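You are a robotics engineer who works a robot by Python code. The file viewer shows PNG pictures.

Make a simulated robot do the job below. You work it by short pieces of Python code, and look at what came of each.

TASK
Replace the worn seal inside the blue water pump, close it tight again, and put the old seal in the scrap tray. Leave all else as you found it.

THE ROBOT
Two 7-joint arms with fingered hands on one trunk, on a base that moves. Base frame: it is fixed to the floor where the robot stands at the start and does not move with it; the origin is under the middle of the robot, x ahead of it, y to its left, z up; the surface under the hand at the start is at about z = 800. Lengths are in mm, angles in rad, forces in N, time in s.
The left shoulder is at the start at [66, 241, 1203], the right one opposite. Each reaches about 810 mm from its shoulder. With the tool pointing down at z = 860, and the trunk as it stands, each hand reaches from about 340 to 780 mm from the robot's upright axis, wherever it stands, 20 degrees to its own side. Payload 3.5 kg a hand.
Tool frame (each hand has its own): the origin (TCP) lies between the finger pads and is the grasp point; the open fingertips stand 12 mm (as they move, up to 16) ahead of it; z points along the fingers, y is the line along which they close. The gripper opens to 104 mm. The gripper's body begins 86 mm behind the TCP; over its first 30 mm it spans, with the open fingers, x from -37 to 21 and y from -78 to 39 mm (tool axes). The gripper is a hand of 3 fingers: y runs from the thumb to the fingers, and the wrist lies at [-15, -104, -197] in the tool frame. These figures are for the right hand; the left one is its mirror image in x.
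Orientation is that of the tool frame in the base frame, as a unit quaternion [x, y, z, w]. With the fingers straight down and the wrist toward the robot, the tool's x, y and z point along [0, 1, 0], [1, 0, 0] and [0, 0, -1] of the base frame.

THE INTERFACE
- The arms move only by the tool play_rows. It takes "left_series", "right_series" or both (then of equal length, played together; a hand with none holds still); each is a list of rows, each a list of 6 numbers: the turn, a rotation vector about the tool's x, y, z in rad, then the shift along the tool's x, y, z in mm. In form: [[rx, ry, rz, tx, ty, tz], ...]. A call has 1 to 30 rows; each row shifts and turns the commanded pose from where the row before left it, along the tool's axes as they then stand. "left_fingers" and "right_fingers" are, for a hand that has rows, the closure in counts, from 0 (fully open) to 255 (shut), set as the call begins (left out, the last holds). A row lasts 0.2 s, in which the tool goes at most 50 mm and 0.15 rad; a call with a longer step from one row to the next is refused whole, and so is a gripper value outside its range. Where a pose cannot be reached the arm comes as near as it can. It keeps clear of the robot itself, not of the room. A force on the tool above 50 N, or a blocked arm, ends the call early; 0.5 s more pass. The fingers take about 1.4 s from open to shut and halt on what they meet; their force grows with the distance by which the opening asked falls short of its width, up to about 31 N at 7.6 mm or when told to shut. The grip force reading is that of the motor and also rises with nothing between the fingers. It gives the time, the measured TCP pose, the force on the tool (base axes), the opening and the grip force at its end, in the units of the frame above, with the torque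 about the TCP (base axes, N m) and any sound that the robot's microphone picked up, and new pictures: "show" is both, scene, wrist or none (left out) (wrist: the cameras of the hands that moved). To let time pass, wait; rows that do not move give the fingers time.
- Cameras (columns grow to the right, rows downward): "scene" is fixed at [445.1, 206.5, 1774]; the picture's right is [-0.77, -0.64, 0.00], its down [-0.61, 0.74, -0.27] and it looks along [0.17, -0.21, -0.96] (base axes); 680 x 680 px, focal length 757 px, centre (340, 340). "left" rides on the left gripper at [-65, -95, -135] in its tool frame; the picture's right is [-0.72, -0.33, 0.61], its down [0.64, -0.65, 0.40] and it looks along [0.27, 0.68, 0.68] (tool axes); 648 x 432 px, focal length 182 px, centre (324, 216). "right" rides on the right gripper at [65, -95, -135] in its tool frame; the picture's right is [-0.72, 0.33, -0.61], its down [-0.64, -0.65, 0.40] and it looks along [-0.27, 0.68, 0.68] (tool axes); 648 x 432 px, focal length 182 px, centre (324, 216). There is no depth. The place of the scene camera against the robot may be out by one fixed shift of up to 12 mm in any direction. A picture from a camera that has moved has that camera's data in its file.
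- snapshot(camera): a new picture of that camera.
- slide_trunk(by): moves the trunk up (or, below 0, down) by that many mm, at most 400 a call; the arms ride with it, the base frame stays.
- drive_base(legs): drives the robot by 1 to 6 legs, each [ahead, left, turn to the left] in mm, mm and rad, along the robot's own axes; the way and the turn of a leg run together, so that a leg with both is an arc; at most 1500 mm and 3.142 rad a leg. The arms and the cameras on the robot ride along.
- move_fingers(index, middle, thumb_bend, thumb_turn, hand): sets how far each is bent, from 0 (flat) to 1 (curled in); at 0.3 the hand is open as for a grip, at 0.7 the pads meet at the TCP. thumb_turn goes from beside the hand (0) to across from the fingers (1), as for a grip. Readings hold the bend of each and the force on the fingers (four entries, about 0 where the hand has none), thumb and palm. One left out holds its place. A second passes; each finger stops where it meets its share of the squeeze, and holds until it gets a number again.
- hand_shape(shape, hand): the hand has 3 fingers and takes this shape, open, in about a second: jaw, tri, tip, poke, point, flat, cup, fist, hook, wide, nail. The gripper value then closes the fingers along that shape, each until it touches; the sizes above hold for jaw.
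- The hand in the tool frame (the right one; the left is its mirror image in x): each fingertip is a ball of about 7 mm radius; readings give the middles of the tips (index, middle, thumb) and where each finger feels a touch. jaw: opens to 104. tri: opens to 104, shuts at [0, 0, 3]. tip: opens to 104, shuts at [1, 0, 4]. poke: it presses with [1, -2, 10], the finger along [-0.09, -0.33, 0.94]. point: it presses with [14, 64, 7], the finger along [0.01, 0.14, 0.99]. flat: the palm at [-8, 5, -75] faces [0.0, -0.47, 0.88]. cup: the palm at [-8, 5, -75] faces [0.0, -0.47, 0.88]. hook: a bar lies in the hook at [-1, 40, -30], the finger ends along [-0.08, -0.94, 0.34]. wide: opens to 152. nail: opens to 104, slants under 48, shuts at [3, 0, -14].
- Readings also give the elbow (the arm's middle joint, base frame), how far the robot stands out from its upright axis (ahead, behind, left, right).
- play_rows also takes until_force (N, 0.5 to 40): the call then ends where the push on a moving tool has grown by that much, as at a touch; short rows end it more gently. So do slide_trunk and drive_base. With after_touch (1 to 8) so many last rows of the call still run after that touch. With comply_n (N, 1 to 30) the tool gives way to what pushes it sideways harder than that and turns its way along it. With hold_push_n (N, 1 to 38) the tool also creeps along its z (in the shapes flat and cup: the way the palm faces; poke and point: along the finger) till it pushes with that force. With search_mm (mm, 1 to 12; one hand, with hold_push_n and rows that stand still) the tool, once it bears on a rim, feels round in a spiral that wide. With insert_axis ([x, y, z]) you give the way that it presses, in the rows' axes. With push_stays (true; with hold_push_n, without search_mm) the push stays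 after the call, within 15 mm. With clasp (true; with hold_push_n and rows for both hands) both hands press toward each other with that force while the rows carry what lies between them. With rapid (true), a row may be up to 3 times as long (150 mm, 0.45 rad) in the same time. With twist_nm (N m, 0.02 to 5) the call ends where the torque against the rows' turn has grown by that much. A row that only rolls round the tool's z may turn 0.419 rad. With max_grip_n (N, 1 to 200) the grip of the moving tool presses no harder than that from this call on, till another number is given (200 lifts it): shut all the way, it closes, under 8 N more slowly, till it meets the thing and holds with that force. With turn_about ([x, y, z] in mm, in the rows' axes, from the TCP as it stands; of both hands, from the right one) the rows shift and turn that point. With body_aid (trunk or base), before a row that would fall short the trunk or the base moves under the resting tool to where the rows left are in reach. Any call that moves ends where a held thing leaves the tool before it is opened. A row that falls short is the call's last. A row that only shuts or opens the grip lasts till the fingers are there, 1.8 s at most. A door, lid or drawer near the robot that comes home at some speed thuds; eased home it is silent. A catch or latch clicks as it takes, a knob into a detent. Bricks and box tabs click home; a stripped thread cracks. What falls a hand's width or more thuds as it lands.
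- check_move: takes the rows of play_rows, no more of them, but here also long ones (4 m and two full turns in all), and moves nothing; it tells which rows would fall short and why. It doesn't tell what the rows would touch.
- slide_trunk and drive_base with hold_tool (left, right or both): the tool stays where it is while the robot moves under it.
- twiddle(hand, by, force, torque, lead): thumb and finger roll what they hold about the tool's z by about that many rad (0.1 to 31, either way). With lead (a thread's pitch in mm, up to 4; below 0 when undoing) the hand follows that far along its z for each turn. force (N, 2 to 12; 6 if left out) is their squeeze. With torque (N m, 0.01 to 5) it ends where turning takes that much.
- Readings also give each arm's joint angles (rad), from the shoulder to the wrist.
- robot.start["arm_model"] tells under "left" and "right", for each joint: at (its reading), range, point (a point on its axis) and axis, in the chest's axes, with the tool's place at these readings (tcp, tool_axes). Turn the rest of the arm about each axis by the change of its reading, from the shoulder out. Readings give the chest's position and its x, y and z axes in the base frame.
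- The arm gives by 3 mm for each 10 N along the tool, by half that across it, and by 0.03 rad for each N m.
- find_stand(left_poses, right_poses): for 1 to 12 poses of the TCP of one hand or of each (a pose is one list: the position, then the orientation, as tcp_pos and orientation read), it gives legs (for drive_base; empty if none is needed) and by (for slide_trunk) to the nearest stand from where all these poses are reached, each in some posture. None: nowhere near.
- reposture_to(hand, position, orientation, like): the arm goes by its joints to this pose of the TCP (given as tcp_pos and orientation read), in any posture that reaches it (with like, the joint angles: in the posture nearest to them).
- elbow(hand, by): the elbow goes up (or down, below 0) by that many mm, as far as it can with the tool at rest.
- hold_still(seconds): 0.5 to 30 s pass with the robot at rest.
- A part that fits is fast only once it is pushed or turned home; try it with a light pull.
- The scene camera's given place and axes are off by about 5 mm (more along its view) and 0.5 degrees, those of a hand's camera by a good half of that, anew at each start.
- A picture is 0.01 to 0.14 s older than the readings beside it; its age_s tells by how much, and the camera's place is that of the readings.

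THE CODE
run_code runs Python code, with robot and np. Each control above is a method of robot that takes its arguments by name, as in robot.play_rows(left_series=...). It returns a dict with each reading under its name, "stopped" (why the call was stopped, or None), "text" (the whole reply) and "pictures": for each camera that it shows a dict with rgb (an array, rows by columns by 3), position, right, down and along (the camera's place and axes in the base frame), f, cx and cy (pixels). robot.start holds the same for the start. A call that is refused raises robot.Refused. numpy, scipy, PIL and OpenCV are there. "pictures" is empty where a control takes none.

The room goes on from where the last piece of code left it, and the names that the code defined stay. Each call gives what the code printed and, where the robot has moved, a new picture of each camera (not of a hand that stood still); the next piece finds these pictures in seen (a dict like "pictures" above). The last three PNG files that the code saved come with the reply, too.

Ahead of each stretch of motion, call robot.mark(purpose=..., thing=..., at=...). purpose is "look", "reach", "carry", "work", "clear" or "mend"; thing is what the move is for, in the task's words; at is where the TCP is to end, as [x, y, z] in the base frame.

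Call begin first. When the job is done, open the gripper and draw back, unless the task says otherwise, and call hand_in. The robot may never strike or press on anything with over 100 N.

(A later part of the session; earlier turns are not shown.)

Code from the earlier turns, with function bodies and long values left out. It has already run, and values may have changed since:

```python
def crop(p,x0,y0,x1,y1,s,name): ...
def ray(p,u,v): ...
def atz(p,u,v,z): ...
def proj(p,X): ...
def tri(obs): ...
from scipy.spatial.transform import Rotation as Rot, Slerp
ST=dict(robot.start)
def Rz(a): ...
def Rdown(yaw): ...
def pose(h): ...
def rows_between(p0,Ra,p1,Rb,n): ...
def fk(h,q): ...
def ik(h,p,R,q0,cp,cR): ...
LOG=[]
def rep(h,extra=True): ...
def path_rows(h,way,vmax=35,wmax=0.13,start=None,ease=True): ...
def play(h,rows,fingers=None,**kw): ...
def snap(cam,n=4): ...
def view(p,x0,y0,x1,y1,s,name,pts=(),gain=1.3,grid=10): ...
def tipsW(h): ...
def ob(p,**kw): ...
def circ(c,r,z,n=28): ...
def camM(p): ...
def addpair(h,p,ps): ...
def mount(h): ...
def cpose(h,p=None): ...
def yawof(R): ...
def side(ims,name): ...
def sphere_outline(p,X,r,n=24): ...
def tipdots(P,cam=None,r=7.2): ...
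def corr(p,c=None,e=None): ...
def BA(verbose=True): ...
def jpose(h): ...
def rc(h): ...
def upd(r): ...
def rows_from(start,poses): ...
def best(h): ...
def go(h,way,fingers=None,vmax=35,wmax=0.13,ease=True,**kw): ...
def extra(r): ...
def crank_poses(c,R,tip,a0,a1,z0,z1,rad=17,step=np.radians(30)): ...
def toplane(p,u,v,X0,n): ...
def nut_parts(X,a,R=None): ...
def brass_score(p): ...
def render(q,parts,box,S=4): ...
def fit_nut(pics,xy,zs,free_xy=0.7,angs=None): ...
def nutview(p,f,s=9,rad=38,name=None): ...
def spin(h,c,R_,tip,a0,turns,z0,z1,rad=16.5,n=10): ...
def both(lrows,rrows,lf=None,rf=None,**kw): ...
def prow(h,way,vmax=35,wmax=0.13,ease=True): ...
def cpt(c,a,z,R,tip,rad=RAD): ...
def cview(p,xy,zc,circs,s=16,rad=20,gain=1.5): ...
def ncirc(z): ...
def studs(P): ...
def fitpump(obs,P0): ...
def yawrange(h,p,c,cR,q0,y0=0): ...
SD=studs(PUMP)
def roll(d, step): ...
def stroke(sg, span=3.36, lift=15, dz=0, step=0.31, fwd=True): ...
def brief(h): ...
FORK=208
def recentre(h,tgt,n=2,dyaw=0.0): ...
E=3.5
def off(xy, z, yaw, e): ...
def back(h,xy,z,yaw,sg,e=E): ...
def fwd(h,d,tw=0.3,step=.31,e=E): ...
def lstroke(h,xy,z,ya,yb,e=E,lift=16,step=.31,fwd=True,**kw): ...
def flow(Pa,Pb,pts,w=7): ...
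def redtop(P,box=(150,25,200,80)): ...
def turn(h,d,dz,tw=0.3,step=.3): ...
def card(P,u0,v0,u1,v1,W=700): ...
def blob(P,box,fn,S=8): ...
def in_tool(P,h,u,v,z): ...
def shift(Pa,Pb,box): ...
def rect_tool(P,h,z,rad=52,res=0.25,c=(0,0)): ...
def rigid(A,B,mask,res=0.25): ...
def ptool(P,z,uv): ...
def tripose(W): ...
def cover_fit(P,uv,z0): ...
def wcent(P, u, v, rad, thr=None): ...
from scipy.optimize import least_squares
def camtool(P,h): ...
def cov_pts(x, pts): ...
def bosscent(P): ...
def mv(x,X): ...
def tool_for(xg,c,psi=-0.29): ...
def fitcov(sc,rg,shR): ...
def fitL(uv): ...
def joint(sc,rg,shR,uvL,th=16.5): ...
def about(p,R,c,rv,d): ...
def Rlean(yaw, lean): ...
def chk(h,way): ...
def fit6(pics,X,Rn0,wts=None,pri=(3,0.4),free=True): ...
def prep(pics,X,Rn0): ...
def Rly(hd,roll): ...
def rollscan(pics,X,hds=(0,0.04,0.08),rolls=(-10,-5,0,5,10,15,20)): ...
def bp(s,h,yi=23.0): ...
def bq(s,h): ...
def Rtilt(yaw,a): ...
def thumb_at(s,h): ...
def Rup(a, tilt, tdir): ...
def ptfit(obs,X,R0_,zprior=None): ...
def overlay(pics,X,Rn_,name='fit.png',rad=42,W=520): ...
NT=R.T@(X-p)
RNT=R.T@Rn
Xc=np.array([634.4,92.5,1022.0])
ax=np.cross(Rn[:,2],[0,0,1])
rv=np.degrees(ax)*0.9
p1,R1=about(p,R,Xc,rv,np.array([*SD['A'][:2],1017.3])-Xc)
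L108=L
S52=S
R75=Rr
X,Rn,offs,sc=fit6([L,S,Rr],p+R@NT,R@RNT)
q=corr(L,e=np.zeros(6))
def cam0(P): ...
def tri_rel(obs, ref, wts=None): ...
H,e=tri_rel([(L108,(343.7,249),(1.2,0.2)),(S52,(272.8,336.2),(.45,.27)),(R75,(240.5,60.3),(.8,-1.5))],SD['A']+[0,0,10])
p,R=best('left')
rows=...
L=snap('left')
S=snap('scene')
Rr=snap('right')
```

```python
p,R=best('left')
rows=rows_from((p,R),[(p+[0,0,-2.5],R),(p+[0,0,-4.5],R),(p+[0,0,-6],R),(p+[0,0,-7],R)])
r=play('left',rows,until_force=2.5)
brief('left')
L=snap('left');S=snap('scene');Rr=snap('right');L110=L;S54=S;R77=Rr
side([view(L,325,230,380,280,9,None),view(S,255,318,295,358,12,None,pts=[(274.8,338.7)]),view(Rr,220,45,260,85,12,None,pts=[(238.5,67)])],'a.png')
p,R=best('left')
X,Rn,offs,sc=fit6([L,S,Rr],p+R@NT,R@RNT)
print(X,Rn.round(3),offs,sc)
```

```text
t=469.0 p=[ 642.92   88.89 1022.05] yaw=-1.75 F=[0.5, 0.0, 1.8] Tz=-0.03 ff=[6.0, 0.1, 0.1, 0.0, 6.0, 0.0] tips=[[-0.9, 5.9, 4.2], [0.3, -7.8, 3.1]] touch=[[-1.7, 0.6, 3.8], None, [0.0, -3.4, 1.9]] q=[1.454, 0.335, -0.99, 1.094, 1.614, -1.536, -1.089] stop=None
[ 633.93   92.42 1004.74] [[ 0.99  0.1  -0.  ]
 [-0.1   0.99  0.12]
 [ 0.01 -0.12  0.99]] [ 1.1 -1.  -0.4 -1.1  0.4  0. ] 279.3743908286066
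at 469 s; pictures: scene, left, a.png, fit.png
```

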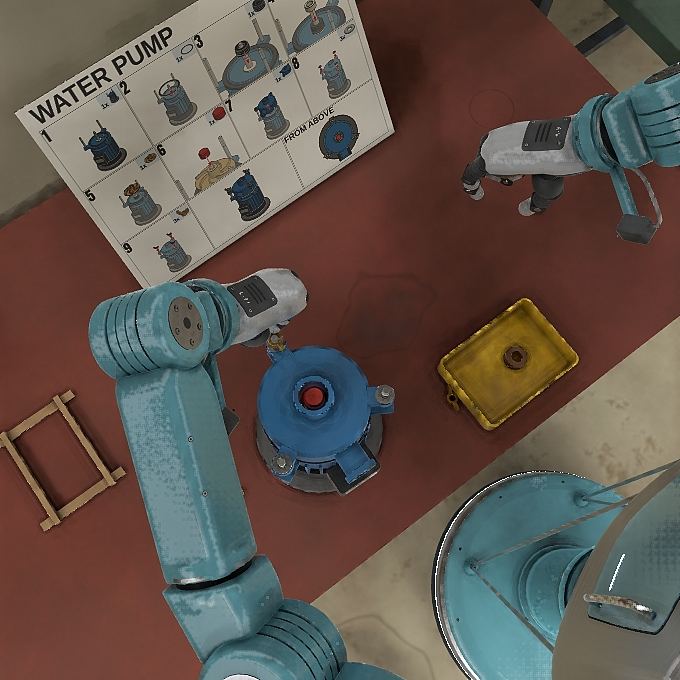

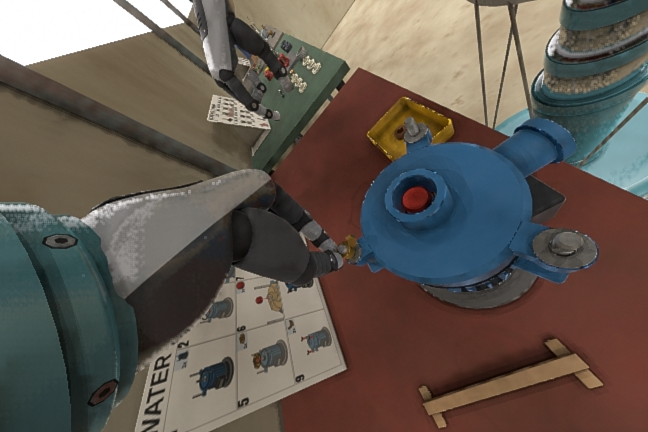

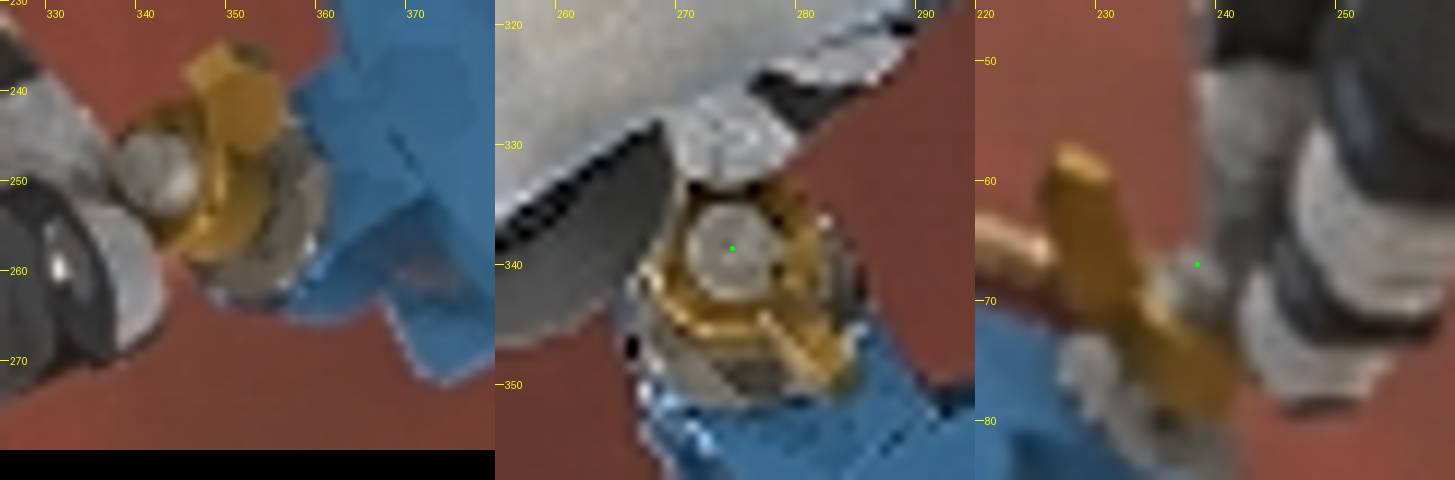

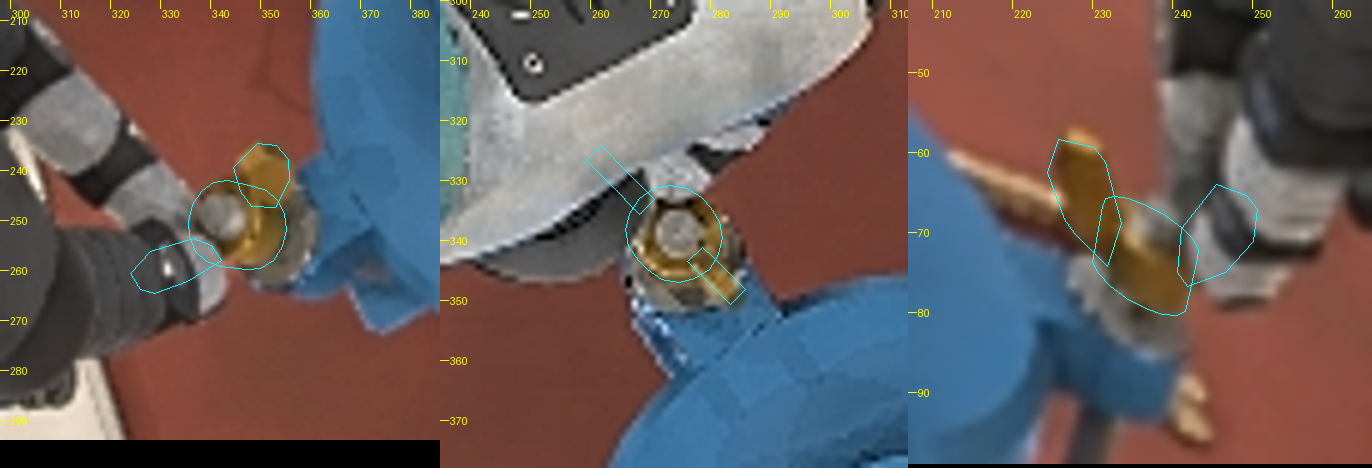

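```python
print(FORK,E)
A=SD['A'][:2]
robot.mark(purpose='work',thing='wing nut',at=[float(A[0]),float(A[1]),1019])
r=play('left',[[0]*6],FORK,max_grip_n=200)
brief('left')
r=lstroke('left',A,1019,1.3,-2.0,twist_nm=0.2)
brief('left')
L=snap('left');S=snap('scene');Rr=snap('right');L111=L;S55=S;R78=Rr
side([view(L,305,215,375,285,7,None),view(S,250,313,300,363,10,None,pts=[(274.8,338.7)]),view(Rr,215,45,265,95,10,None,pts=[(238.5,67)])],'a.png')
print(fit_nut([L,S,Rr],A,[999,1001,1003,1005]))
```

```text
208 3.5
t=470.7 p=[ 643.08   89.17 1021.14] yaw=-1.75 F=[-0.4, 0.0, -0.6] Tz=0.0 ff=[0.1, 0.0, 0.1, 0.0, 0.1, 0.1] tips=[[0.1, 17.4, 3.5], [-0.1, -16.6, 3.5]] touch=None q=[1.452, 0.335, -0.99, 1.094, 1.614, -1.536, -1.089] stop=None
t=475.6 p=[ 628.97   93.48 1018.19] yaw=-2.00 F=[2.1, -2.2, -0.3] Tz=0.03 ff=[2.5, 0.0, 0.0, 0.0, 0.0, 0.1] tips=[[-0.1, 16.5, 3.9], [0.4, -18.5, 3.4]] touch=[[-4.0, 12.8, 4.2], None, None] q=[1.651, 0.288, -1.412, 0.826, 2.086, -1.567, -1.445] stop=None
{'a': np.float64(0.5377014552785008), 'deg': np.float64(30.8), 'z': np.float64(999.2), 'xy': array([633.7,  92.7]), 'score': 88}
at 476 s; pictures: scene, left, a.png
```

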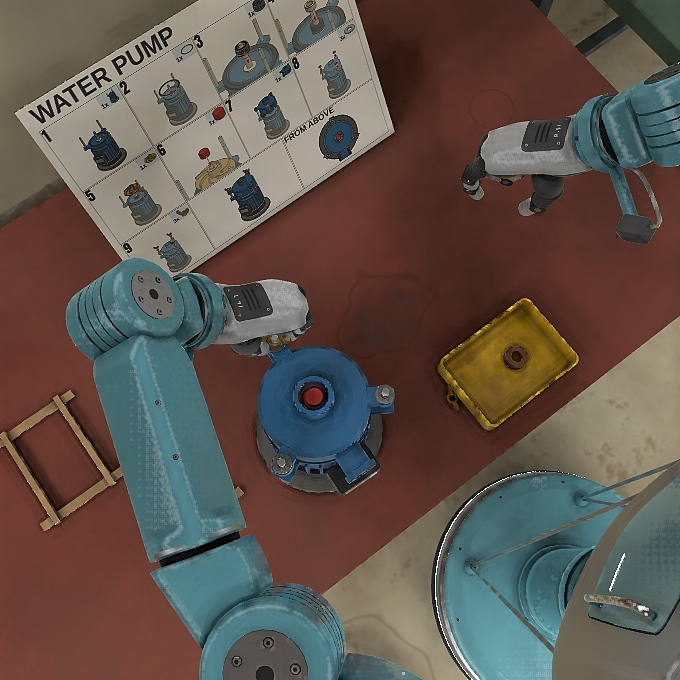

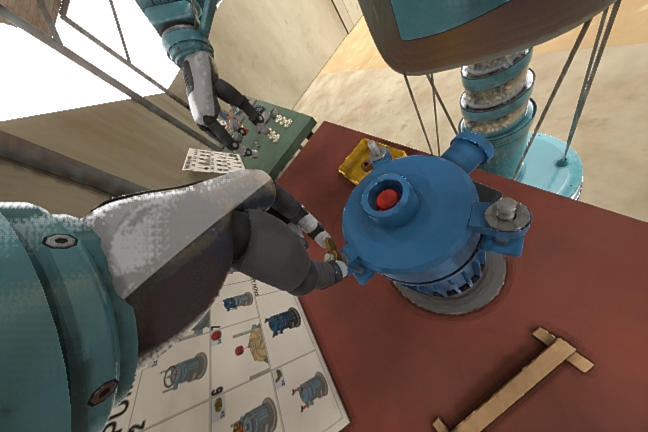

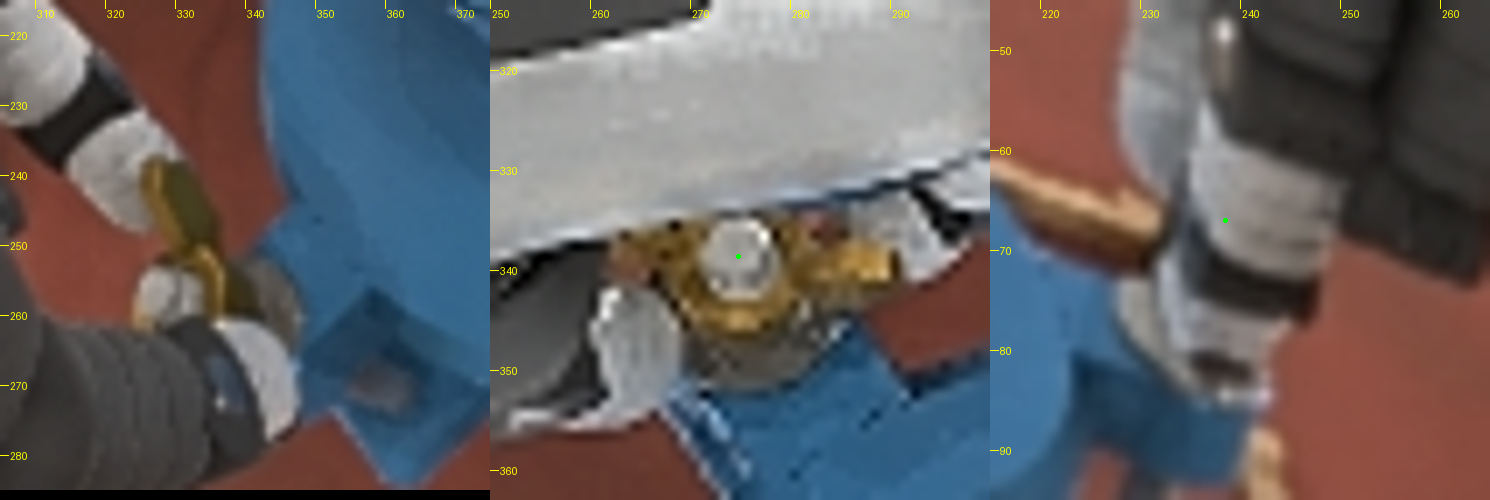

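```python
def short(h='left'):
    p,R=best(h); print(f"t={ST['time_s']} p={p.round(1)} yaw={yawof(R):.2f} F={ST[h+'_ft_force']} Tz={ST[h+'_ft_torque'][2]} ff={[ST[h+'_finger forces'][i] for i in(0,1,4)]} tips={[ST[h+'_fingertips'][i] for i in(0,2)]} touch={ST.get(h+'_touch')} stop={ST['stopped']}", [l for l in ST['text'].split('\n') if 'heard' in l])
PA=[R78]
for k in range(5):
    r=lstroke('left',A,1018.8-0.45*k,1.35,-2.05,twist_nm=0.15); short()
    PA.append(snap('scene'))
    if r['stopped'] or ST['left_finger forces'][0]>4.5 or ST['left_finger forces'][0]<1: break
L=snap('left');S=snap('scene');L112=L
side([view(L111,305,215,375,285,7,None),view(L,305,215,375,285,7,None),view(S,250,313,300,363,10,None,pts=[(274.8,338.7)])],'a.png')
```

```text
t=480.9 p=[ 630.8   93.8 1019.7] yaw=-2.06 F=[0.6, -2.9, 0.5] Tz=0.02 ff=[2.6, 0.1, 0.0] tips=[[-0.1, 16.5, 3.9], [0.4, -18.5, 3.4]] touch=[[-3.1, 15.4, 3.7], None, None] stop=None []
t=486.3 p=[ 630.9   94.3 1017.4] yaw=-2.05 F=[1.3, -0.8, 0.6] Tz=0.04 ff=[1.9, 0.0, 0.0] tips=[[0.5, 17.4, 4.1], [0.1, -17.3, 3.2]] touch=[[-3.5, 15.5, 4.9], None, None] stop=None []
t=491.5 p=[ 628.6   93.8 1019.1] yaw=-2.05 F=[0.6, -2.4, -1.5] Tz=0.03 ff=[2.6, 0.1, 0.0] tips=[[0.2, 16.0, 3.6], [0.1, -17.3, 3.2]] touch=[[-2.8, 15.0, 5.2], None, None] stop=None []
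t=496.9 p=[ 631.    95.  1016.7] yaw=-2.05 F=[0.7, -2.7, 0.1] Tz=0.02 ff=[2.6, 0.1, 0.0] tips=[[-0.4, 16.3, 4.0], [1.1, -18.3, 3.0]] touch=[[-3.2, 14.6, 3.6], None, None] stop=None []
t=502.3 p=[ 630.5   94.4 1017.7] yaw=-2.05 F=[0.3, -1.8, -0.3] Tz=0.01 ff=[2.4, 0.0, 0.1] tips=[[0.3, 16.0, 3.7], [0.1, -17.1, 3.0]] touch=[[-4.1, 13.0, 4.2], None, None] stop=None []
at 502 s; pictures: scene, left, a.png
```

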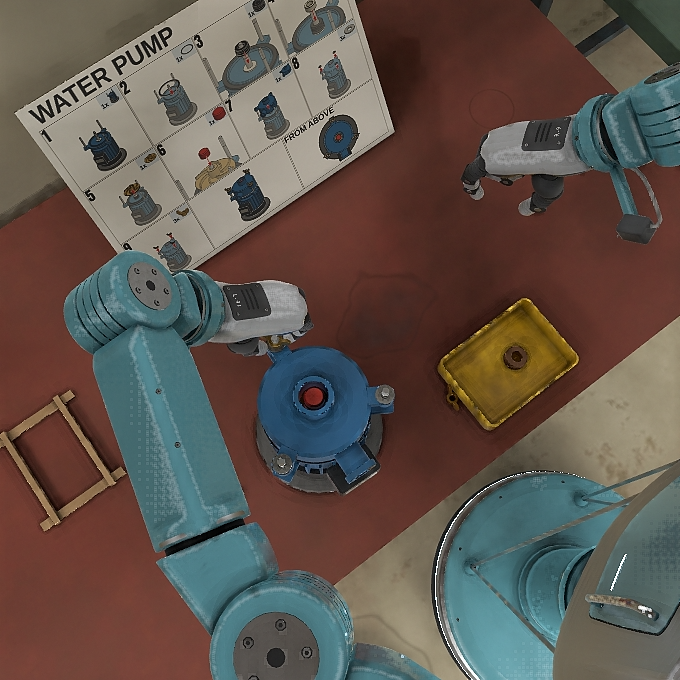

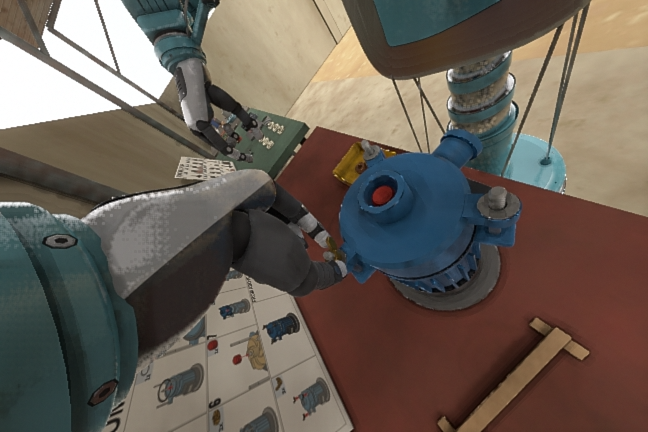

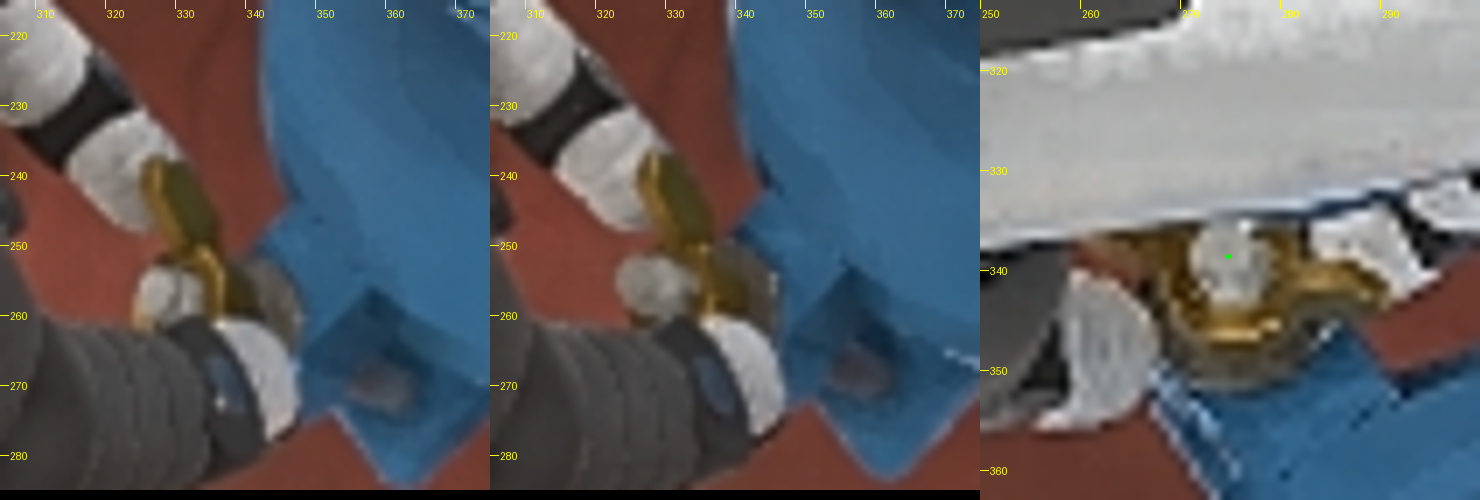

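```python
for k in range(2):
    r=lstroke('left',A,1016.0-0.4*k,1.35,-2.05,e=1.0,step=.22,twist_nm=0.15); short()
    if r['stopped'] or ST['left_finger forces'][0]>4.5 or ST['left_finger forces'][0]+ST['left_finger forces'][4]<0.8: break
L=snap('left');S=snap('scene');Rr=snap('right');L113=L
side([view(L112,305,215,375,285,7,None),view(L,305,215,375,285,7,None),view(Rr,215,45,265,95,10,None,pts=[(238.5,67)])],'a.png')
view(S,130,200,220,290,10,'b.png',grid=0)
```

```text
t=508.7 p=[ 632.7   93.7 1016.2] yaw=-2.05 F=[1.3, -1.5, 0.4] Tz=0.04 ff=[2.0, 0.0, 0.0] tips=[[-0.3, 17.4, 4.1], [-0.7, -18.6, 3.0]] touch=[[-4.8, 13.3, 3.5], None, None] stop=None []
t=515.1 p=[ 632.2   92.6 1015.3] yaw=-2.05 F=[1.5, -1.5, 0.7] Tz=0.01 ff=[1.4, 0.1, 0.0] tips=[[-0.2, 15.9, 4.9], [-0.7, -18.6, 3.0]] touch=[[-5.7, 12.4, 3.5], None, None] stop=None []
at 515 s; pictures: scene, a.png, b.png
```

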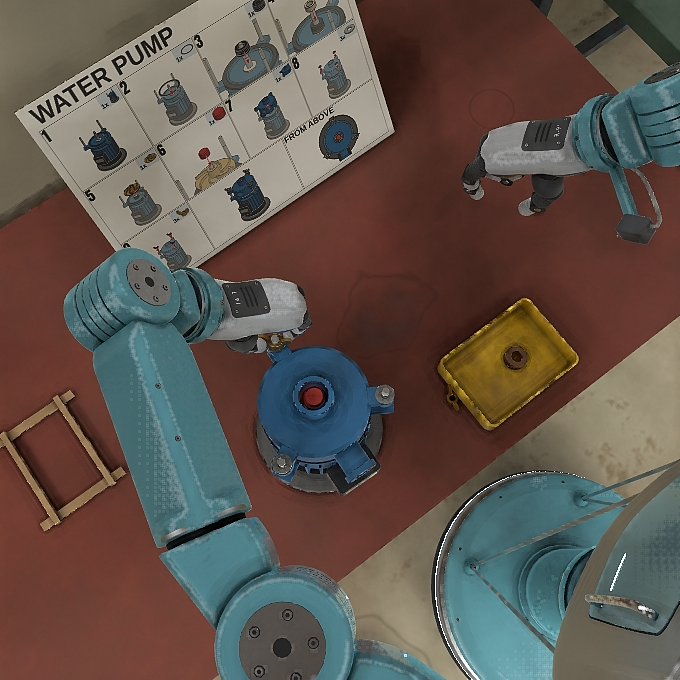

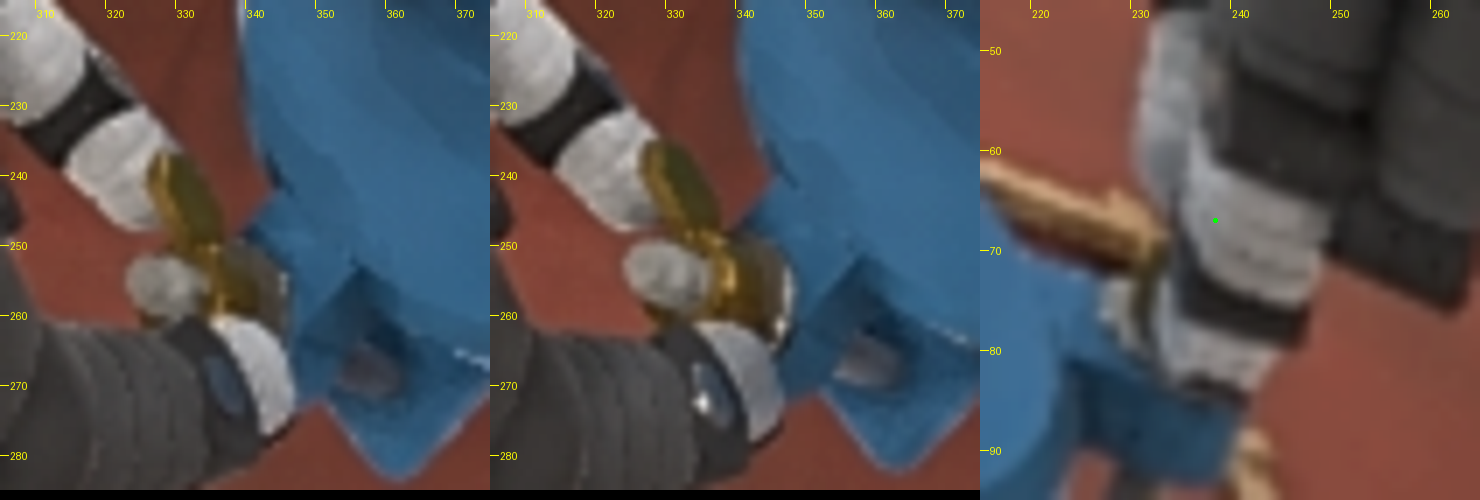

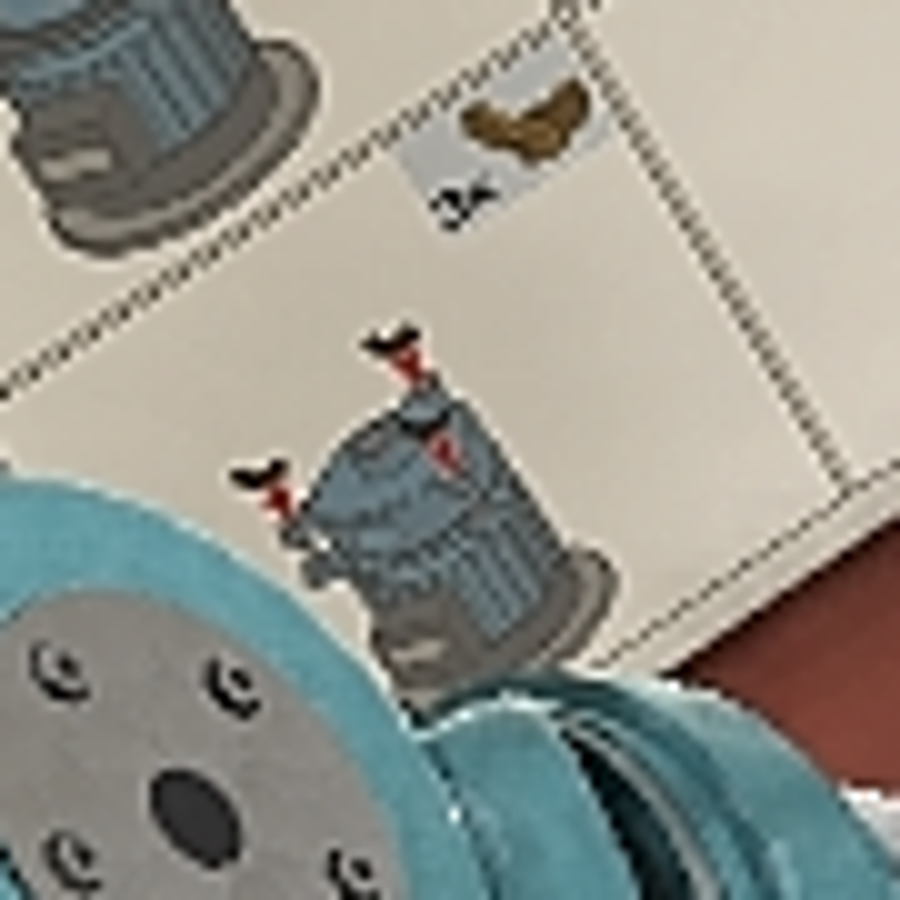

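```python
r=lstroke('left',A,1015.3,1.35,-2.05,e=0.5,step=.22,twist_nm=0.15); short(); print(r['text'][:300])
L=snap('left');S=snap('scene');Rr=snap('right');L114=L
side([view(L113,305,215,375,285,7,None),view(L,305,215,375,285,7,None),view(Rr,215,45,265,95,10,None,pts=[(238.5,67)])],'a.png')
```

```text
t=521.3 p=[ 633.5   93.  1015.5] yaw=-2.04 F=[1.1, -3.8, -1.5] Tz=0.22 ff=[8.6, 0.0, 4.9] tips=[[-0.1, 17.7, 3.4], [-0.5, -18.4, 3.1]] touch=[[-3.1, 15.2, 4.4], None, [5.0, -16.1, 2.5]] stop=None []
time_s: 521.3
left_tcp_pos: [635.1, 93.2, 1015.8]
left_orientation: [0.972, -0.234, 0.0, 0.0]
left_ft_force: [1.1, -3.8, -1.5]
left_ft_torque: [0.0, -0.03, 0.22]
left_finger_gap: 19.9
left_finger_force: 0.0
left_shape: tip
left_bend: [0.61, 0.93, 0.62, 1.0]
left_finger forces: [8.6, 0.0, 0.0, 0.0, 4
at 521 s; pictures: scene, a.png
```

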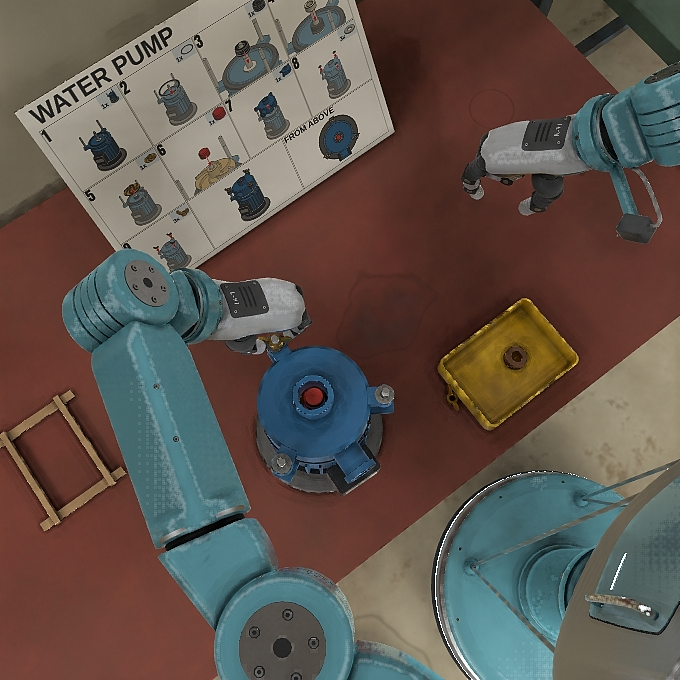

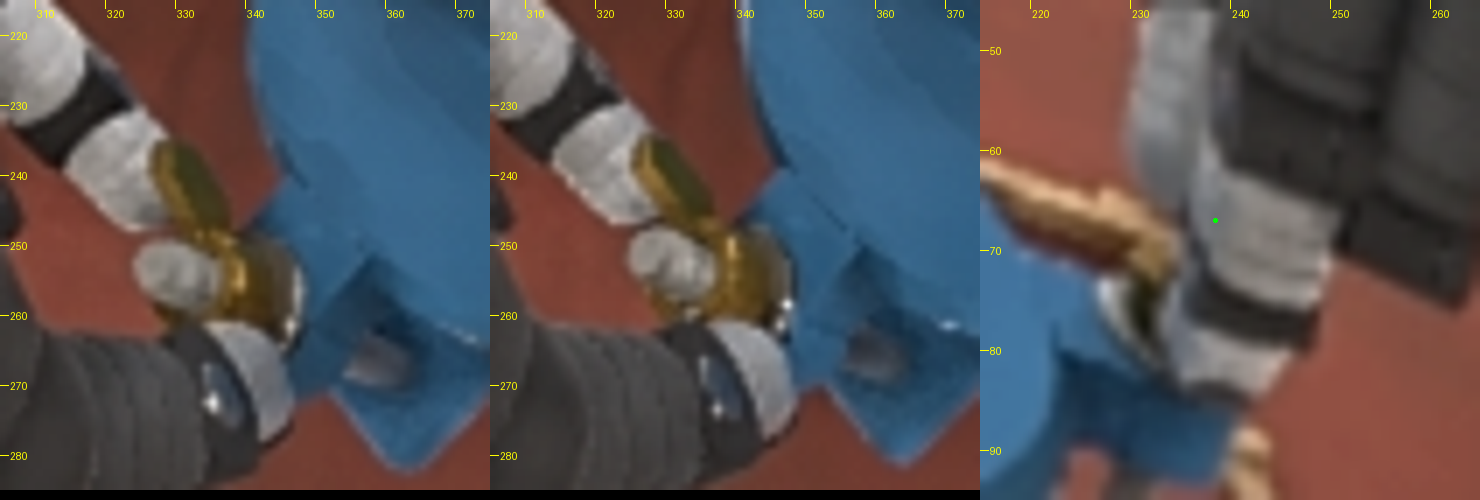

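```python
for i,l in enumerate(LOG):
    if l.get('time_s',0)<215:
        for h in('left','right'):
            T=l.get(h+'_ft_torque')
            if T is not None and (abs(T[2])>0.075 or (l.get('stopped') and 'torque' in str(l.get('stopped')))):
                print(i,l['time_s'],h,l[h+'_tcp_pos'],T,l[h+'_ft_force'],l[h+'_finger forces'],str(l.get('stopped'))[:90])
S=snap('scene');L=snap('left')
print(fit_nut([L,S],A,[998,999,1000]))
view(S,250,313,300,363,16,'a.png')
```

```text
5 10.8 left [545.8, 185.1, 1012.4] [0.27, -0.27, 0.13] [-3.7, 10.0, 28.2] [0.0, 0.0, 0.0, 0.0, 0.0, 0.0] None
23 60.3 right [482.3, 40.7, 1018.3] [-0.17, -0.16, -0.86] [-10.9, -37.1, 9.1] [40.0, 0.0, 0.1, 0.1, 0.0, 0.0] None
24 63.1 right [485.6, 64.5, 1016.8] [-0.05, 0.14, 0.31] [10.8, 13.3, -3.6] [17.5, 0.1, 0.1, 0.0, 0.0, 0.1] None
55 147.4 left [561.8, 111.8, 1017.0] [-0.03, -0.01, -0.09] [-0.8, -1.8, -16.0] [19.5, 9.7, 0.1, 0.1, 26.4, 0.1] None
56 148.5 left [561.6, 111.3, 1028.5] [-0.05, -0.02, -0.11] [-3.1, -0.8, -15.9] [19.3, 9.6, 0.0, 0.0, 27.1, 0.0] None
60 157.0 left [611.1, 420.8, 862.5] [0.01, -0.05, -0.08] [2.3, 0.7, -6.9] [17.6, 13.0, 0.1, 0.0, 28.4, 0.1] None
{'a': np.float64(0.8277323273590798), 'deg': np.float64(47.4), 'z': np.float64(997.6), 'xy': array([633.1,  92.1]), 'score': 111}
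at 521 s; pictures: a.png
```

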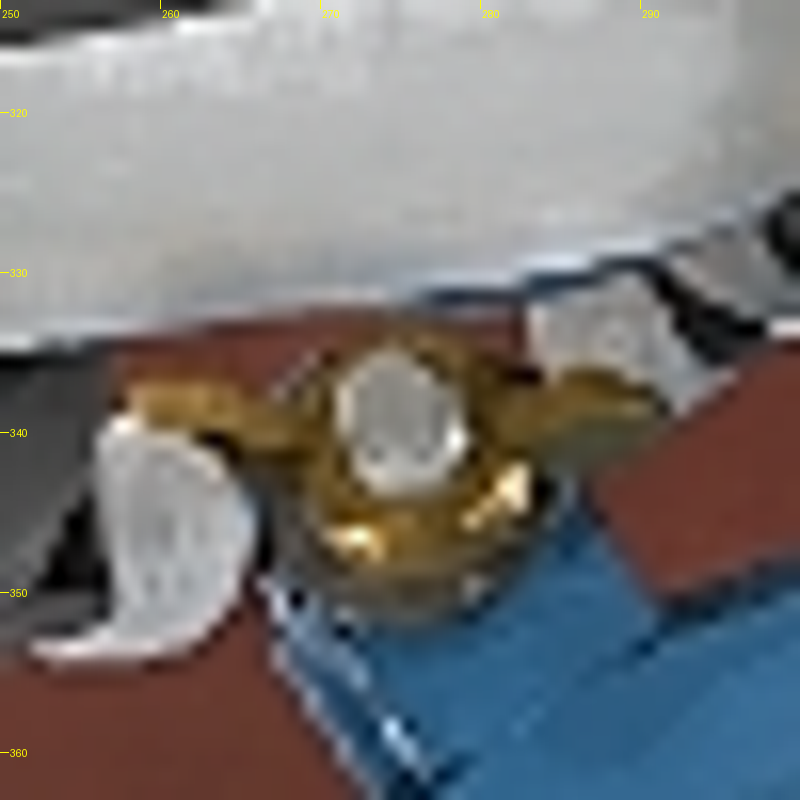

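```python
S56=S;L115=L
rows=[[0,0,.04,0,0,0]]*3
print(robot.check_move(left_series=rows)['text'].split('\n')[0])
r=play('left',rows+[[0]*6]*2,twist_nm=0.15); short(); print(ST.get('left_mean force'))
S=snap('scene');L=snap('left');S57=S
side([view(S56,255,320,295,360,14,None),view(S,255,320,295,360,14,None)],'a.png')
```

```text
every row is in reach
t=522.8 p=[ 634.1   93.  1015.8] yaw=-2.16 F=[0.5, -4.2, -1.5] Tz=0.24 ff=[9.2, 0.0, 5.5] tips=[[-0.5, 16.9, 4.2], [0.1, -17.7, 2.7]] touch=[[-4.0, 15.6, 4.3], None, [5.0, -16.2, 2.9]] stop=None []
[0.38, -3.59, -0.48]
at 523 s; pictures: scene, left, a.png
```

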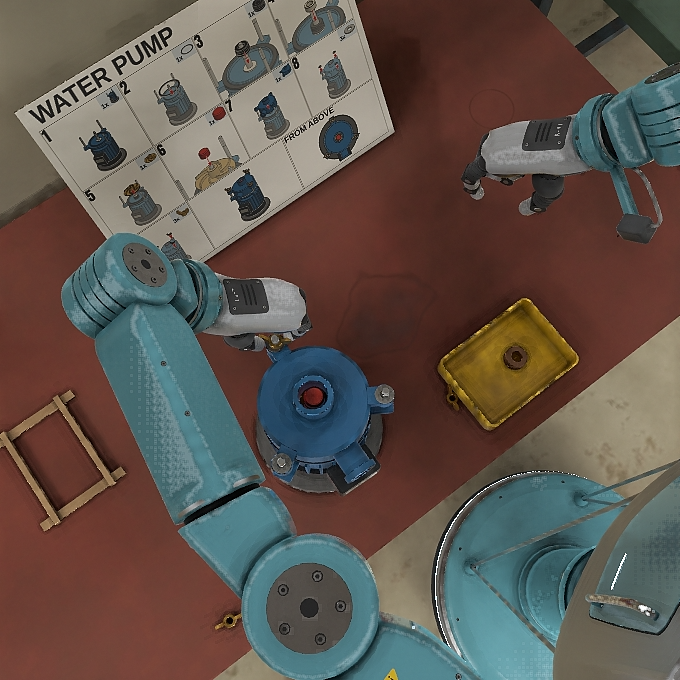

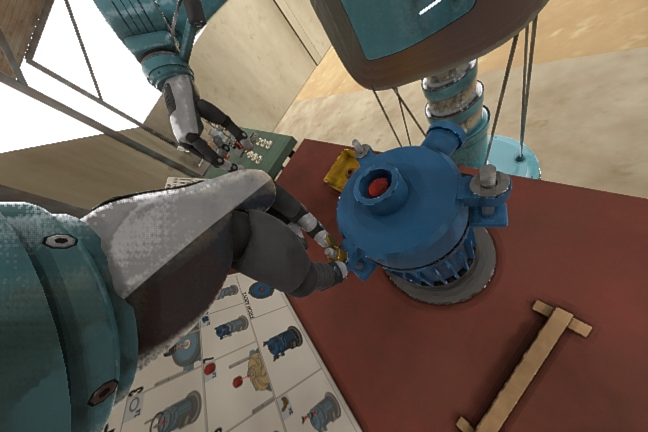

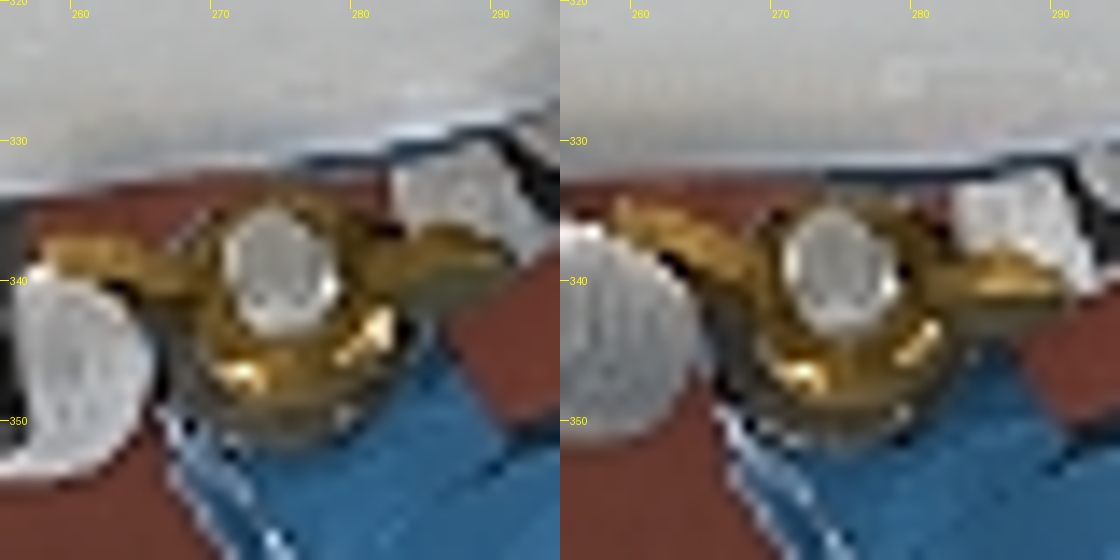

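```python
for i,l in enumerate(LOG[:50]):
    for h in('left','right'):
        if h+'_ft_torque' in l and (i==0 or np.linalg.norm(np.array(l[h+'_tcp_pos'])-LOG[i-1].get(h+'_tcp_pos',0))>0.01 or l[h+'_orientation']!=LOG[i-1].get(h+'_orientation')):
            R_=Rot.from_quat(l[h+'_orientation']).as_matrix()
            print(i,l['time_s'],h[0],l[h+'_tcp_pos'],round(yawof(R_),2),'T',l[h+'_ft_torque'][2],'F',l[h+'_ft_force'],[l[h+'_finger forces'][k] for k in(0,4)],l[h+'_finger_gap'],str(l.get('stopped'))[:110],l.get('fingers rolled',''),l.get('heard',''))
```

```text
0.0 F [1.0, 0.4, 0.4] [0.0, 0.1] 53.5 None  
9 16.5 r [473.7, -53.7, 1180.0] -0.0 T 0.0 F [-0.7, -0.2, 0.2] [0.0, 0.0] 103.6 None  
10 22.5 l [517.9, 196.3, 1016.8] 0.0 T -0.03 F [2.8, -1.4, -0.3] [1.8, 0.0] 59.2 None  
10 22.5 r [473.9, -53.7, 1179.9] -0.0 T 0.01 F [0.1, 0.8, -0.3] [0.1, 0.1] 103.6 None  
11 29.6 l [519.9, 196.9, 1019.3] 0.0 T -0.02 F [-0.9, -0.1, -0.2] [0.1, 0.1] 56.4 None  
11 29.6 r [473.8, -53.7, 1179.7] -0.0 T -0.01 F [0.5, -0.3, 0.0] [0.0, 0.1] 103.6 None  
12 30.8 l [543.6, 183.7, 1010.9] -0.07 T 0.03 F [0.3, 1.2, -1.2] [0.0, 0.1] 56.4 None  
12 30.8 r [473.5, -53.5, 1180.1] -0.0 T 0.01 F [-0.2, 0.1, 0.3] [0.0, 0.0] 103.6 None  
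13 33.3 l [544.0, 183.9, 1010.9] -0.07 T -0.01 F [1.9, 0.2, 0.1] [5.9, 5.0] 10.7 None  
13 33.3 r [473.8, -53.6, 1180.0] -0.0 T -0.02 F [-0.6, -0.7, -0.4] [0.0, 0.0] 103.6 None  
14 35.1 l [542.9, 182.9, 1032.9] -0.07 T 0.02 F [0.6, 0.5, -1.2] [2.6, 2.8] 11.3 None  
14 35.1 r [473.6, -53.7, 1180.0] -0.0 T 0.01 F [-0.2, -0.5, -0.5] [0.0, 0.0] 103.6 None  
15 37.6 l [478.6, 294.5, 827.2] -0.07 T -0.02 F [-0.4, -0.2, 0.2] [2.5, 2.6] 9.2 None  
15 37.6 r [473.6, -53.6, 1180.1] -0.0 T -0.01 F [-0.1, -0.2, -0.3] [0.0, 0.0] 103.6 None  
16 39.6 l [480.0, 294.7, 812.6] -0.07 T -0.01 F [-0.8, -0.4, 0.7] [3.3, 2.8] 9.2 stopped in row 8 (left hand): the force on the tool changed by as much as was asked; the commanded pose now li  
16 39.6 r [473.6, -53.7, 1180.0] -0.0 T -0.01 F [0.1, 0.7, 0.3] [0.0, 0.0] 103.6 stopped in row 8 (left hand): the force on the tool changed by as much as was asked; the commanded pose now li  
17 41.1 l [480.1, 294.8, 812.6] -0.07 T 0.0 F [0.6, -0.6, 0.4] [0.3, 0.0] 28.5 None  
18 42.0 l [480.1, 294.7, 812.6] -0.07 T 0.0 F [0.5, -0.5, 0.0] [0.3, 0.0] 28.4 None  
19 44.1 l [518.8, 319.6, 1000.4] -0.4 T 0.01 F [-0.6, -0.6, 0.0] [0.0, 0.0] 28.5 None  
19 44.1 r [515.1, 58.3, 1045.5] 0.4 T 0.02 F [0.7, -0.5, 0.4] [0.0, 0.0] 15.0 None  
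20 45.8 l [518.8, 319.5, 1000.4] -0.4 T -0.01 F [0.3, -0.1, 0.5] [0.0, 0.1] 28.5 None  
20 45.8 r [514.4, 56.5, 1015.1] 0.4 T 0.04 F [-0.1, 0.5, 0.3] [0.1, 0.0] 17.3 None  
21 47.9 l [519.1, 319.3, 1000.3] -0.4 T 0.0 F [-0.8, -0.9, -0.4] [0.0, 0.0] 28.5 None  
21 47.9 r [513.7, 56.5, 1014.8] 1.13 T -0.02 F [-0.4, 0.3, -0.7] [0.2, 0.0] 23.5 None  
22 53.8 l [519.3, 319.7, 1000.3] -0.4 T 0.01 F [0.9, -0.1, 0.4] [0.0, 0.1] 28.4 None  
22 53.8 r [491.5, 58.6, 1018.4] 0.4 T -0.03 F [0.7, -0.8, -0.8] [1.1, 0.0] 63.1 None  
23 60.3 l [518.1, 315.5, 1002.6] -0.4 T -0.01 F [0.3, 0.4, -0.2] [0.1, 0.0] 28.4 None  
23 60.3 r [482.3, 40.7, 1018.3] 0.36 T -0.86 F [-10.9, -37.1, 9.1] [40.0, 0.0] 46.8 None  
24 63.1 l [520.7, 320.2, 999.1] -0.4 T 0.01 F [0.8, -0.2, 0.0] [0.0, 0.0] 28.4 None  
24 63.1 r [485.6, 64.5, 1016.8] 0.41 T 0.31 F [10.8, 13.3, -3.6] [17.5, 0.0] 58.6 None  
25 67.9 l [520.6, 318.2, 1000.5] -0.4 T 0.0 F [-0.8, -0.2, 0.5] [0.1, 0.0] 28.4 None  
25 67.9 r [443.6, -223.6, 1029.2] 0.3 T 0.0 F [-0.3, 0.5, 0.1] [0.1, 0.0] 55.8 None  
26 69.2 l [589.6, 318.4, 999.7] -0.4 T 0.05 F [0.9, -0.4, -0.2] [0.1, 0.1] 28.4 None  
26 69.2 r [516.6, -222.9, 1029.5] 0.29 T 0.0 F [0.3, -0.4, -0.9] [0.0, 0.0] 55.8 None  
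27 71.4 l [632.4, 93.3, 1048.2] 0.4 T 0.01 F [0.0, -0.4, 0.5] [0.0, 0.0] 19.8 None  
27 71.4 r [515.3, -221.9, 1030.8] 0.29 T -0.02 F [0.5, 0.2, 0.4] [0.0, 0.1] 55.8 None  
28 73.8 l [632.8, 92.3, 1015.2] 1.39 T -0.05 F [0.2, -0.7, 0.1] [1.0, 1.2] 19.4 None  
28 73.8 r [515.1, -221.8, 1030.3] 0.3 T 0.03 F [0.1, -0.1, 0.5] [0.0, 0.0] 55.8 None  
29 76.7 l [634.4, 93.0, 1016.3] -1.96 T -0.02 F [-0.7, -0.2, 0.6] [0.0, 0.0] 18.1 None  
29 76.7 r [515.5, -223.8, 1030.4] 0.29 T 0.0 F [0.7, 0.0, 0.0] [0.0, 0.1] 55.8 None  
30 79.4 l [633.7, 92.0, 1016.1] 1.39 T -0.07 F [-1.6, -0.2, 0.4] [0.4, 1.9] 20.9 None  
30 79.4 r [515.4, -223.6, 1030.4] 0.29 T 0.01 F [0.6, -0.3, 0.6] [0.0, 0.0] 55.8 None  
31 80.6 l [635.5, 92.4, 1028.7] 1.12 T -0.01 F [0.1, -0.2, 0.2] [0.1, 0.1] 17.3 stopped in row 4 (left hand): the held thing left the tool; the commanded pose is now the measured one  
31 80.6 r [516.2, -225.5, 1029.0] 0.29 T -0.02 F [0.0, 0.3, -0.1] [0.1, 0.0] 55.8 stopped in row 4 (left hand): the held thing left the tool; the commanded pose is now the measured one  
32 83.1 l [633.3, 91.9, 1016.5] -2.06 T -0.02 F [0.6, 0.3, -0.3] [0.0, 0.1] 41.7 None  
32 83.1 r [515.4, -223.7, 1029.7] 0.29 T 0.02 F [0.0, -0.2, 0.4] [0.0, 0.0] 55.8 None  
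33 86.4 l [632.7, 93.8, 1017.2] 1.32 T 0.02 F [0.8, 0.0, -1.3] [0.0, 0.0] 18.8 stopped in row 13 (left hand): the held thing left the tool; the commanded pose is now the measured one  
33 86.4 r [517.4, -223.0, 1030.7] 0.3 T -0.02 F [0.6, 0.0, 0.4] [0.0, 0.1] 55.8 stopped in row 13 (left hand): the held thing left the tool; the commanded pose is now the measured one  
34 89.0 l [635.7, 89.6, 1017.3] -2.1 T 0.0 F [0.5, 0.5, 0.4] [0.1, 0.1] 43.1 None  
34 89.0 r [515.8, -224.5, 1029.2] 0.3 T 0.0 F [0.0, 0.0, -0.2] [0.0, 0.1] 55.8 None  
35 91.9 l [629.8, 93.5, 1016.8] 1.3 T -0.03 F [1.7, -0.1, 0.2] [1.9, 0.0] 18.8 None  
35 91.9 r [516.1, -224.3, 1029.2] 0.3 T -0.04 F [-0.2, -0.4, 0.4] [0.0, 0.0] 55.8 None  
36 94.7 l [635.1, 89.4, 1019.4] -2.11 T 0.03 F [0.0, 0.4, -0.6] [0.1, 0.0] 42.8 None  
36 94.7 r [515.8, -224.5, 1029.1] 0.3 T -0.02 F [0.3, 0.2, 0.1] [0.1, 0.1] 55.8 None  
37 98.0 l [628.9, 92.9, 1017.5] 1.29 T 0.0 F [-0.3, 0.4, -0.1] [0.6, 0.0] 20.0 stopped in row 12 (left hand): the held thing left the tool; the commanded pose is now the measured one  
37 98.0 r [515.8, -224.3, 1029.2] 0.3 T 0.01 F [0.7, -0.2, 0.3] [0.0, 0.0] 55.8 stopped in row 12 (left hand): the held thing left the tool; the commanded pose is now the measured one  
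38 103.3 l [630.8, 94.5, 1017.3] 1.31 T -0.02 F [2.6, 1.1, -0.4] [1.9, 0.1] 20.2 None  
38 103.3 r [515.9, -224.1, 1028.9] 0.3 T -0.01 F [0.2, -0.1, 0.1] [0.0, 0.1] 55.8 None  
39 108.4 l [629.8, 92.6, 1019.9] 1.3 T -0.06 F [2.9, 0.5, -0.5] [2.5, 0.0] 18.3 None  
39 108.4 r [516.0, -224.2, 1029.7] 0.29 T 0.02 F [0.3, 0.9, 0.6] [0.1, 0.1] 55.8 None  
40 113.7 l [628.8, 93.5, 1018.2] 1.3 T -0.05 F [2.1, -0.3, 0.5] [1.9, 0.1] 18.7 None  
40 113.7 r [515.8, -224.5, 1028.9] 0.29 T -0.03 F [0.0, 0.2, 0.1] [0.1, 0.0] 55.8 None  
41 119.1 l [629.4, 93.5, 1020.7] 1.29 T 0.03 F [-0.2, 0.0, 0.0] [0.0, 0.0] 19.6 None  
41 119.1 r [515.7, -222.2, 1029.0] 0.29 T 0.01 F [-0.1, 0.4, -0.2] [0.0, 0.0] 55.8 None  
42 120.5 l [634.7, 93.4, 1011.4] 0.62 T 0.0 F [0.0, -0.6, 0.4] [0.0, 0.0] 28.0 None  
42 120.5 r [515.4, -222.4, 1029.3] 0.29 T -0.01 F [-0.7, -0.2, -0.4] [0.0, 0.0] 55.8 None  
43 122.0 l [634.5, 93.0, 1011.3] 0.62 T 0.04 F [-0.4, -0.6, -0.6] [5.3, 6.3] 9.9 None  
43 122.0 r [515.4, -222.5, 1029.4] 0.29 T 0.01 F [-1.1, -0.5, 0.9] [0.0, 0.0] 55.8 None  
44 123.6 l [634.2, 93.5, 1037.3] 0.62 T 0.02 F [0.3, 0.1, 0.1] [5.8, 5.8] 8.5 None  
44 123.6 r [515.6, -222.4, 1029.3] 0.3 T -0.01 F [0.3, -0.3, 0.5] [0.1, 0.1] 55.8 None  
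45 126.7 l [494.8, 359.0, 820.6] -0.07 T 0.0 F [-0.8, 0.0, -0.2] [5.5, 5.6] 8.4 None  
45 126.7 r [515.7, -222.4, 1029.3] 0.29 T 0.0 F [-0.4, 0.1, -0.1] [0.0, 0.1] 55.8 None  
46 128.3 l [496.2, 359.7, 812.2] -0.07 T -0.01 F [0.1, -0.1, 1.1] [6.4, 5.7] 8.4 stopped in row 5 (left hand): the force on the tool changed by as much as was asked; the commanded pose now li  
46 128.3 r [515.4, -222.5, 1029.3] 0.29 T -0.05 F [0.1, -0.7, -0.1] [0.0, 0.1] 55.8 stopped in row 5 (left hand): the force on the tool changed by as much as was asked; the commanded pose now li  
47 129.7 l [496.3, 359.7, 812.2] -0.07 T -0.03 F [0.6, -0.4, 0.0] [0.3, 0.0] 30.3 None  
47 129.7 r [515.5, -222.4, 1029.3] 0.29 T 0.01 F [-0.7, 0.0, 0.4] [0.1, 0.1] 55.8 None  
48 132.5 l [560.7, 111.6, 1060.7] -0.28 T 0.0 F [0.4, 0.7, 0.3] [0.0, 0.0] 68.8 None  
48 132.5 r [515.8, -222.4, 1028.8] 0.29 T 0.02 F [-0.7, -0.7, 0.1] [0.0, 0.0] 55.8 None  
49 133.4 l [560.3, 111.9, 1060.6] -0.28 T 0.0 F [0.5, -0.1, 0.3] [0.1, 0.0] 94.9 None  
49 133.4 r [515.6, -222.5, 1029.3] 0.29 T -0.02 F [-0.2, -0.3, 0.9] [0.0, 0.0] 55.8 None
at 523 s; pictures: none, as the robot has not moved
```

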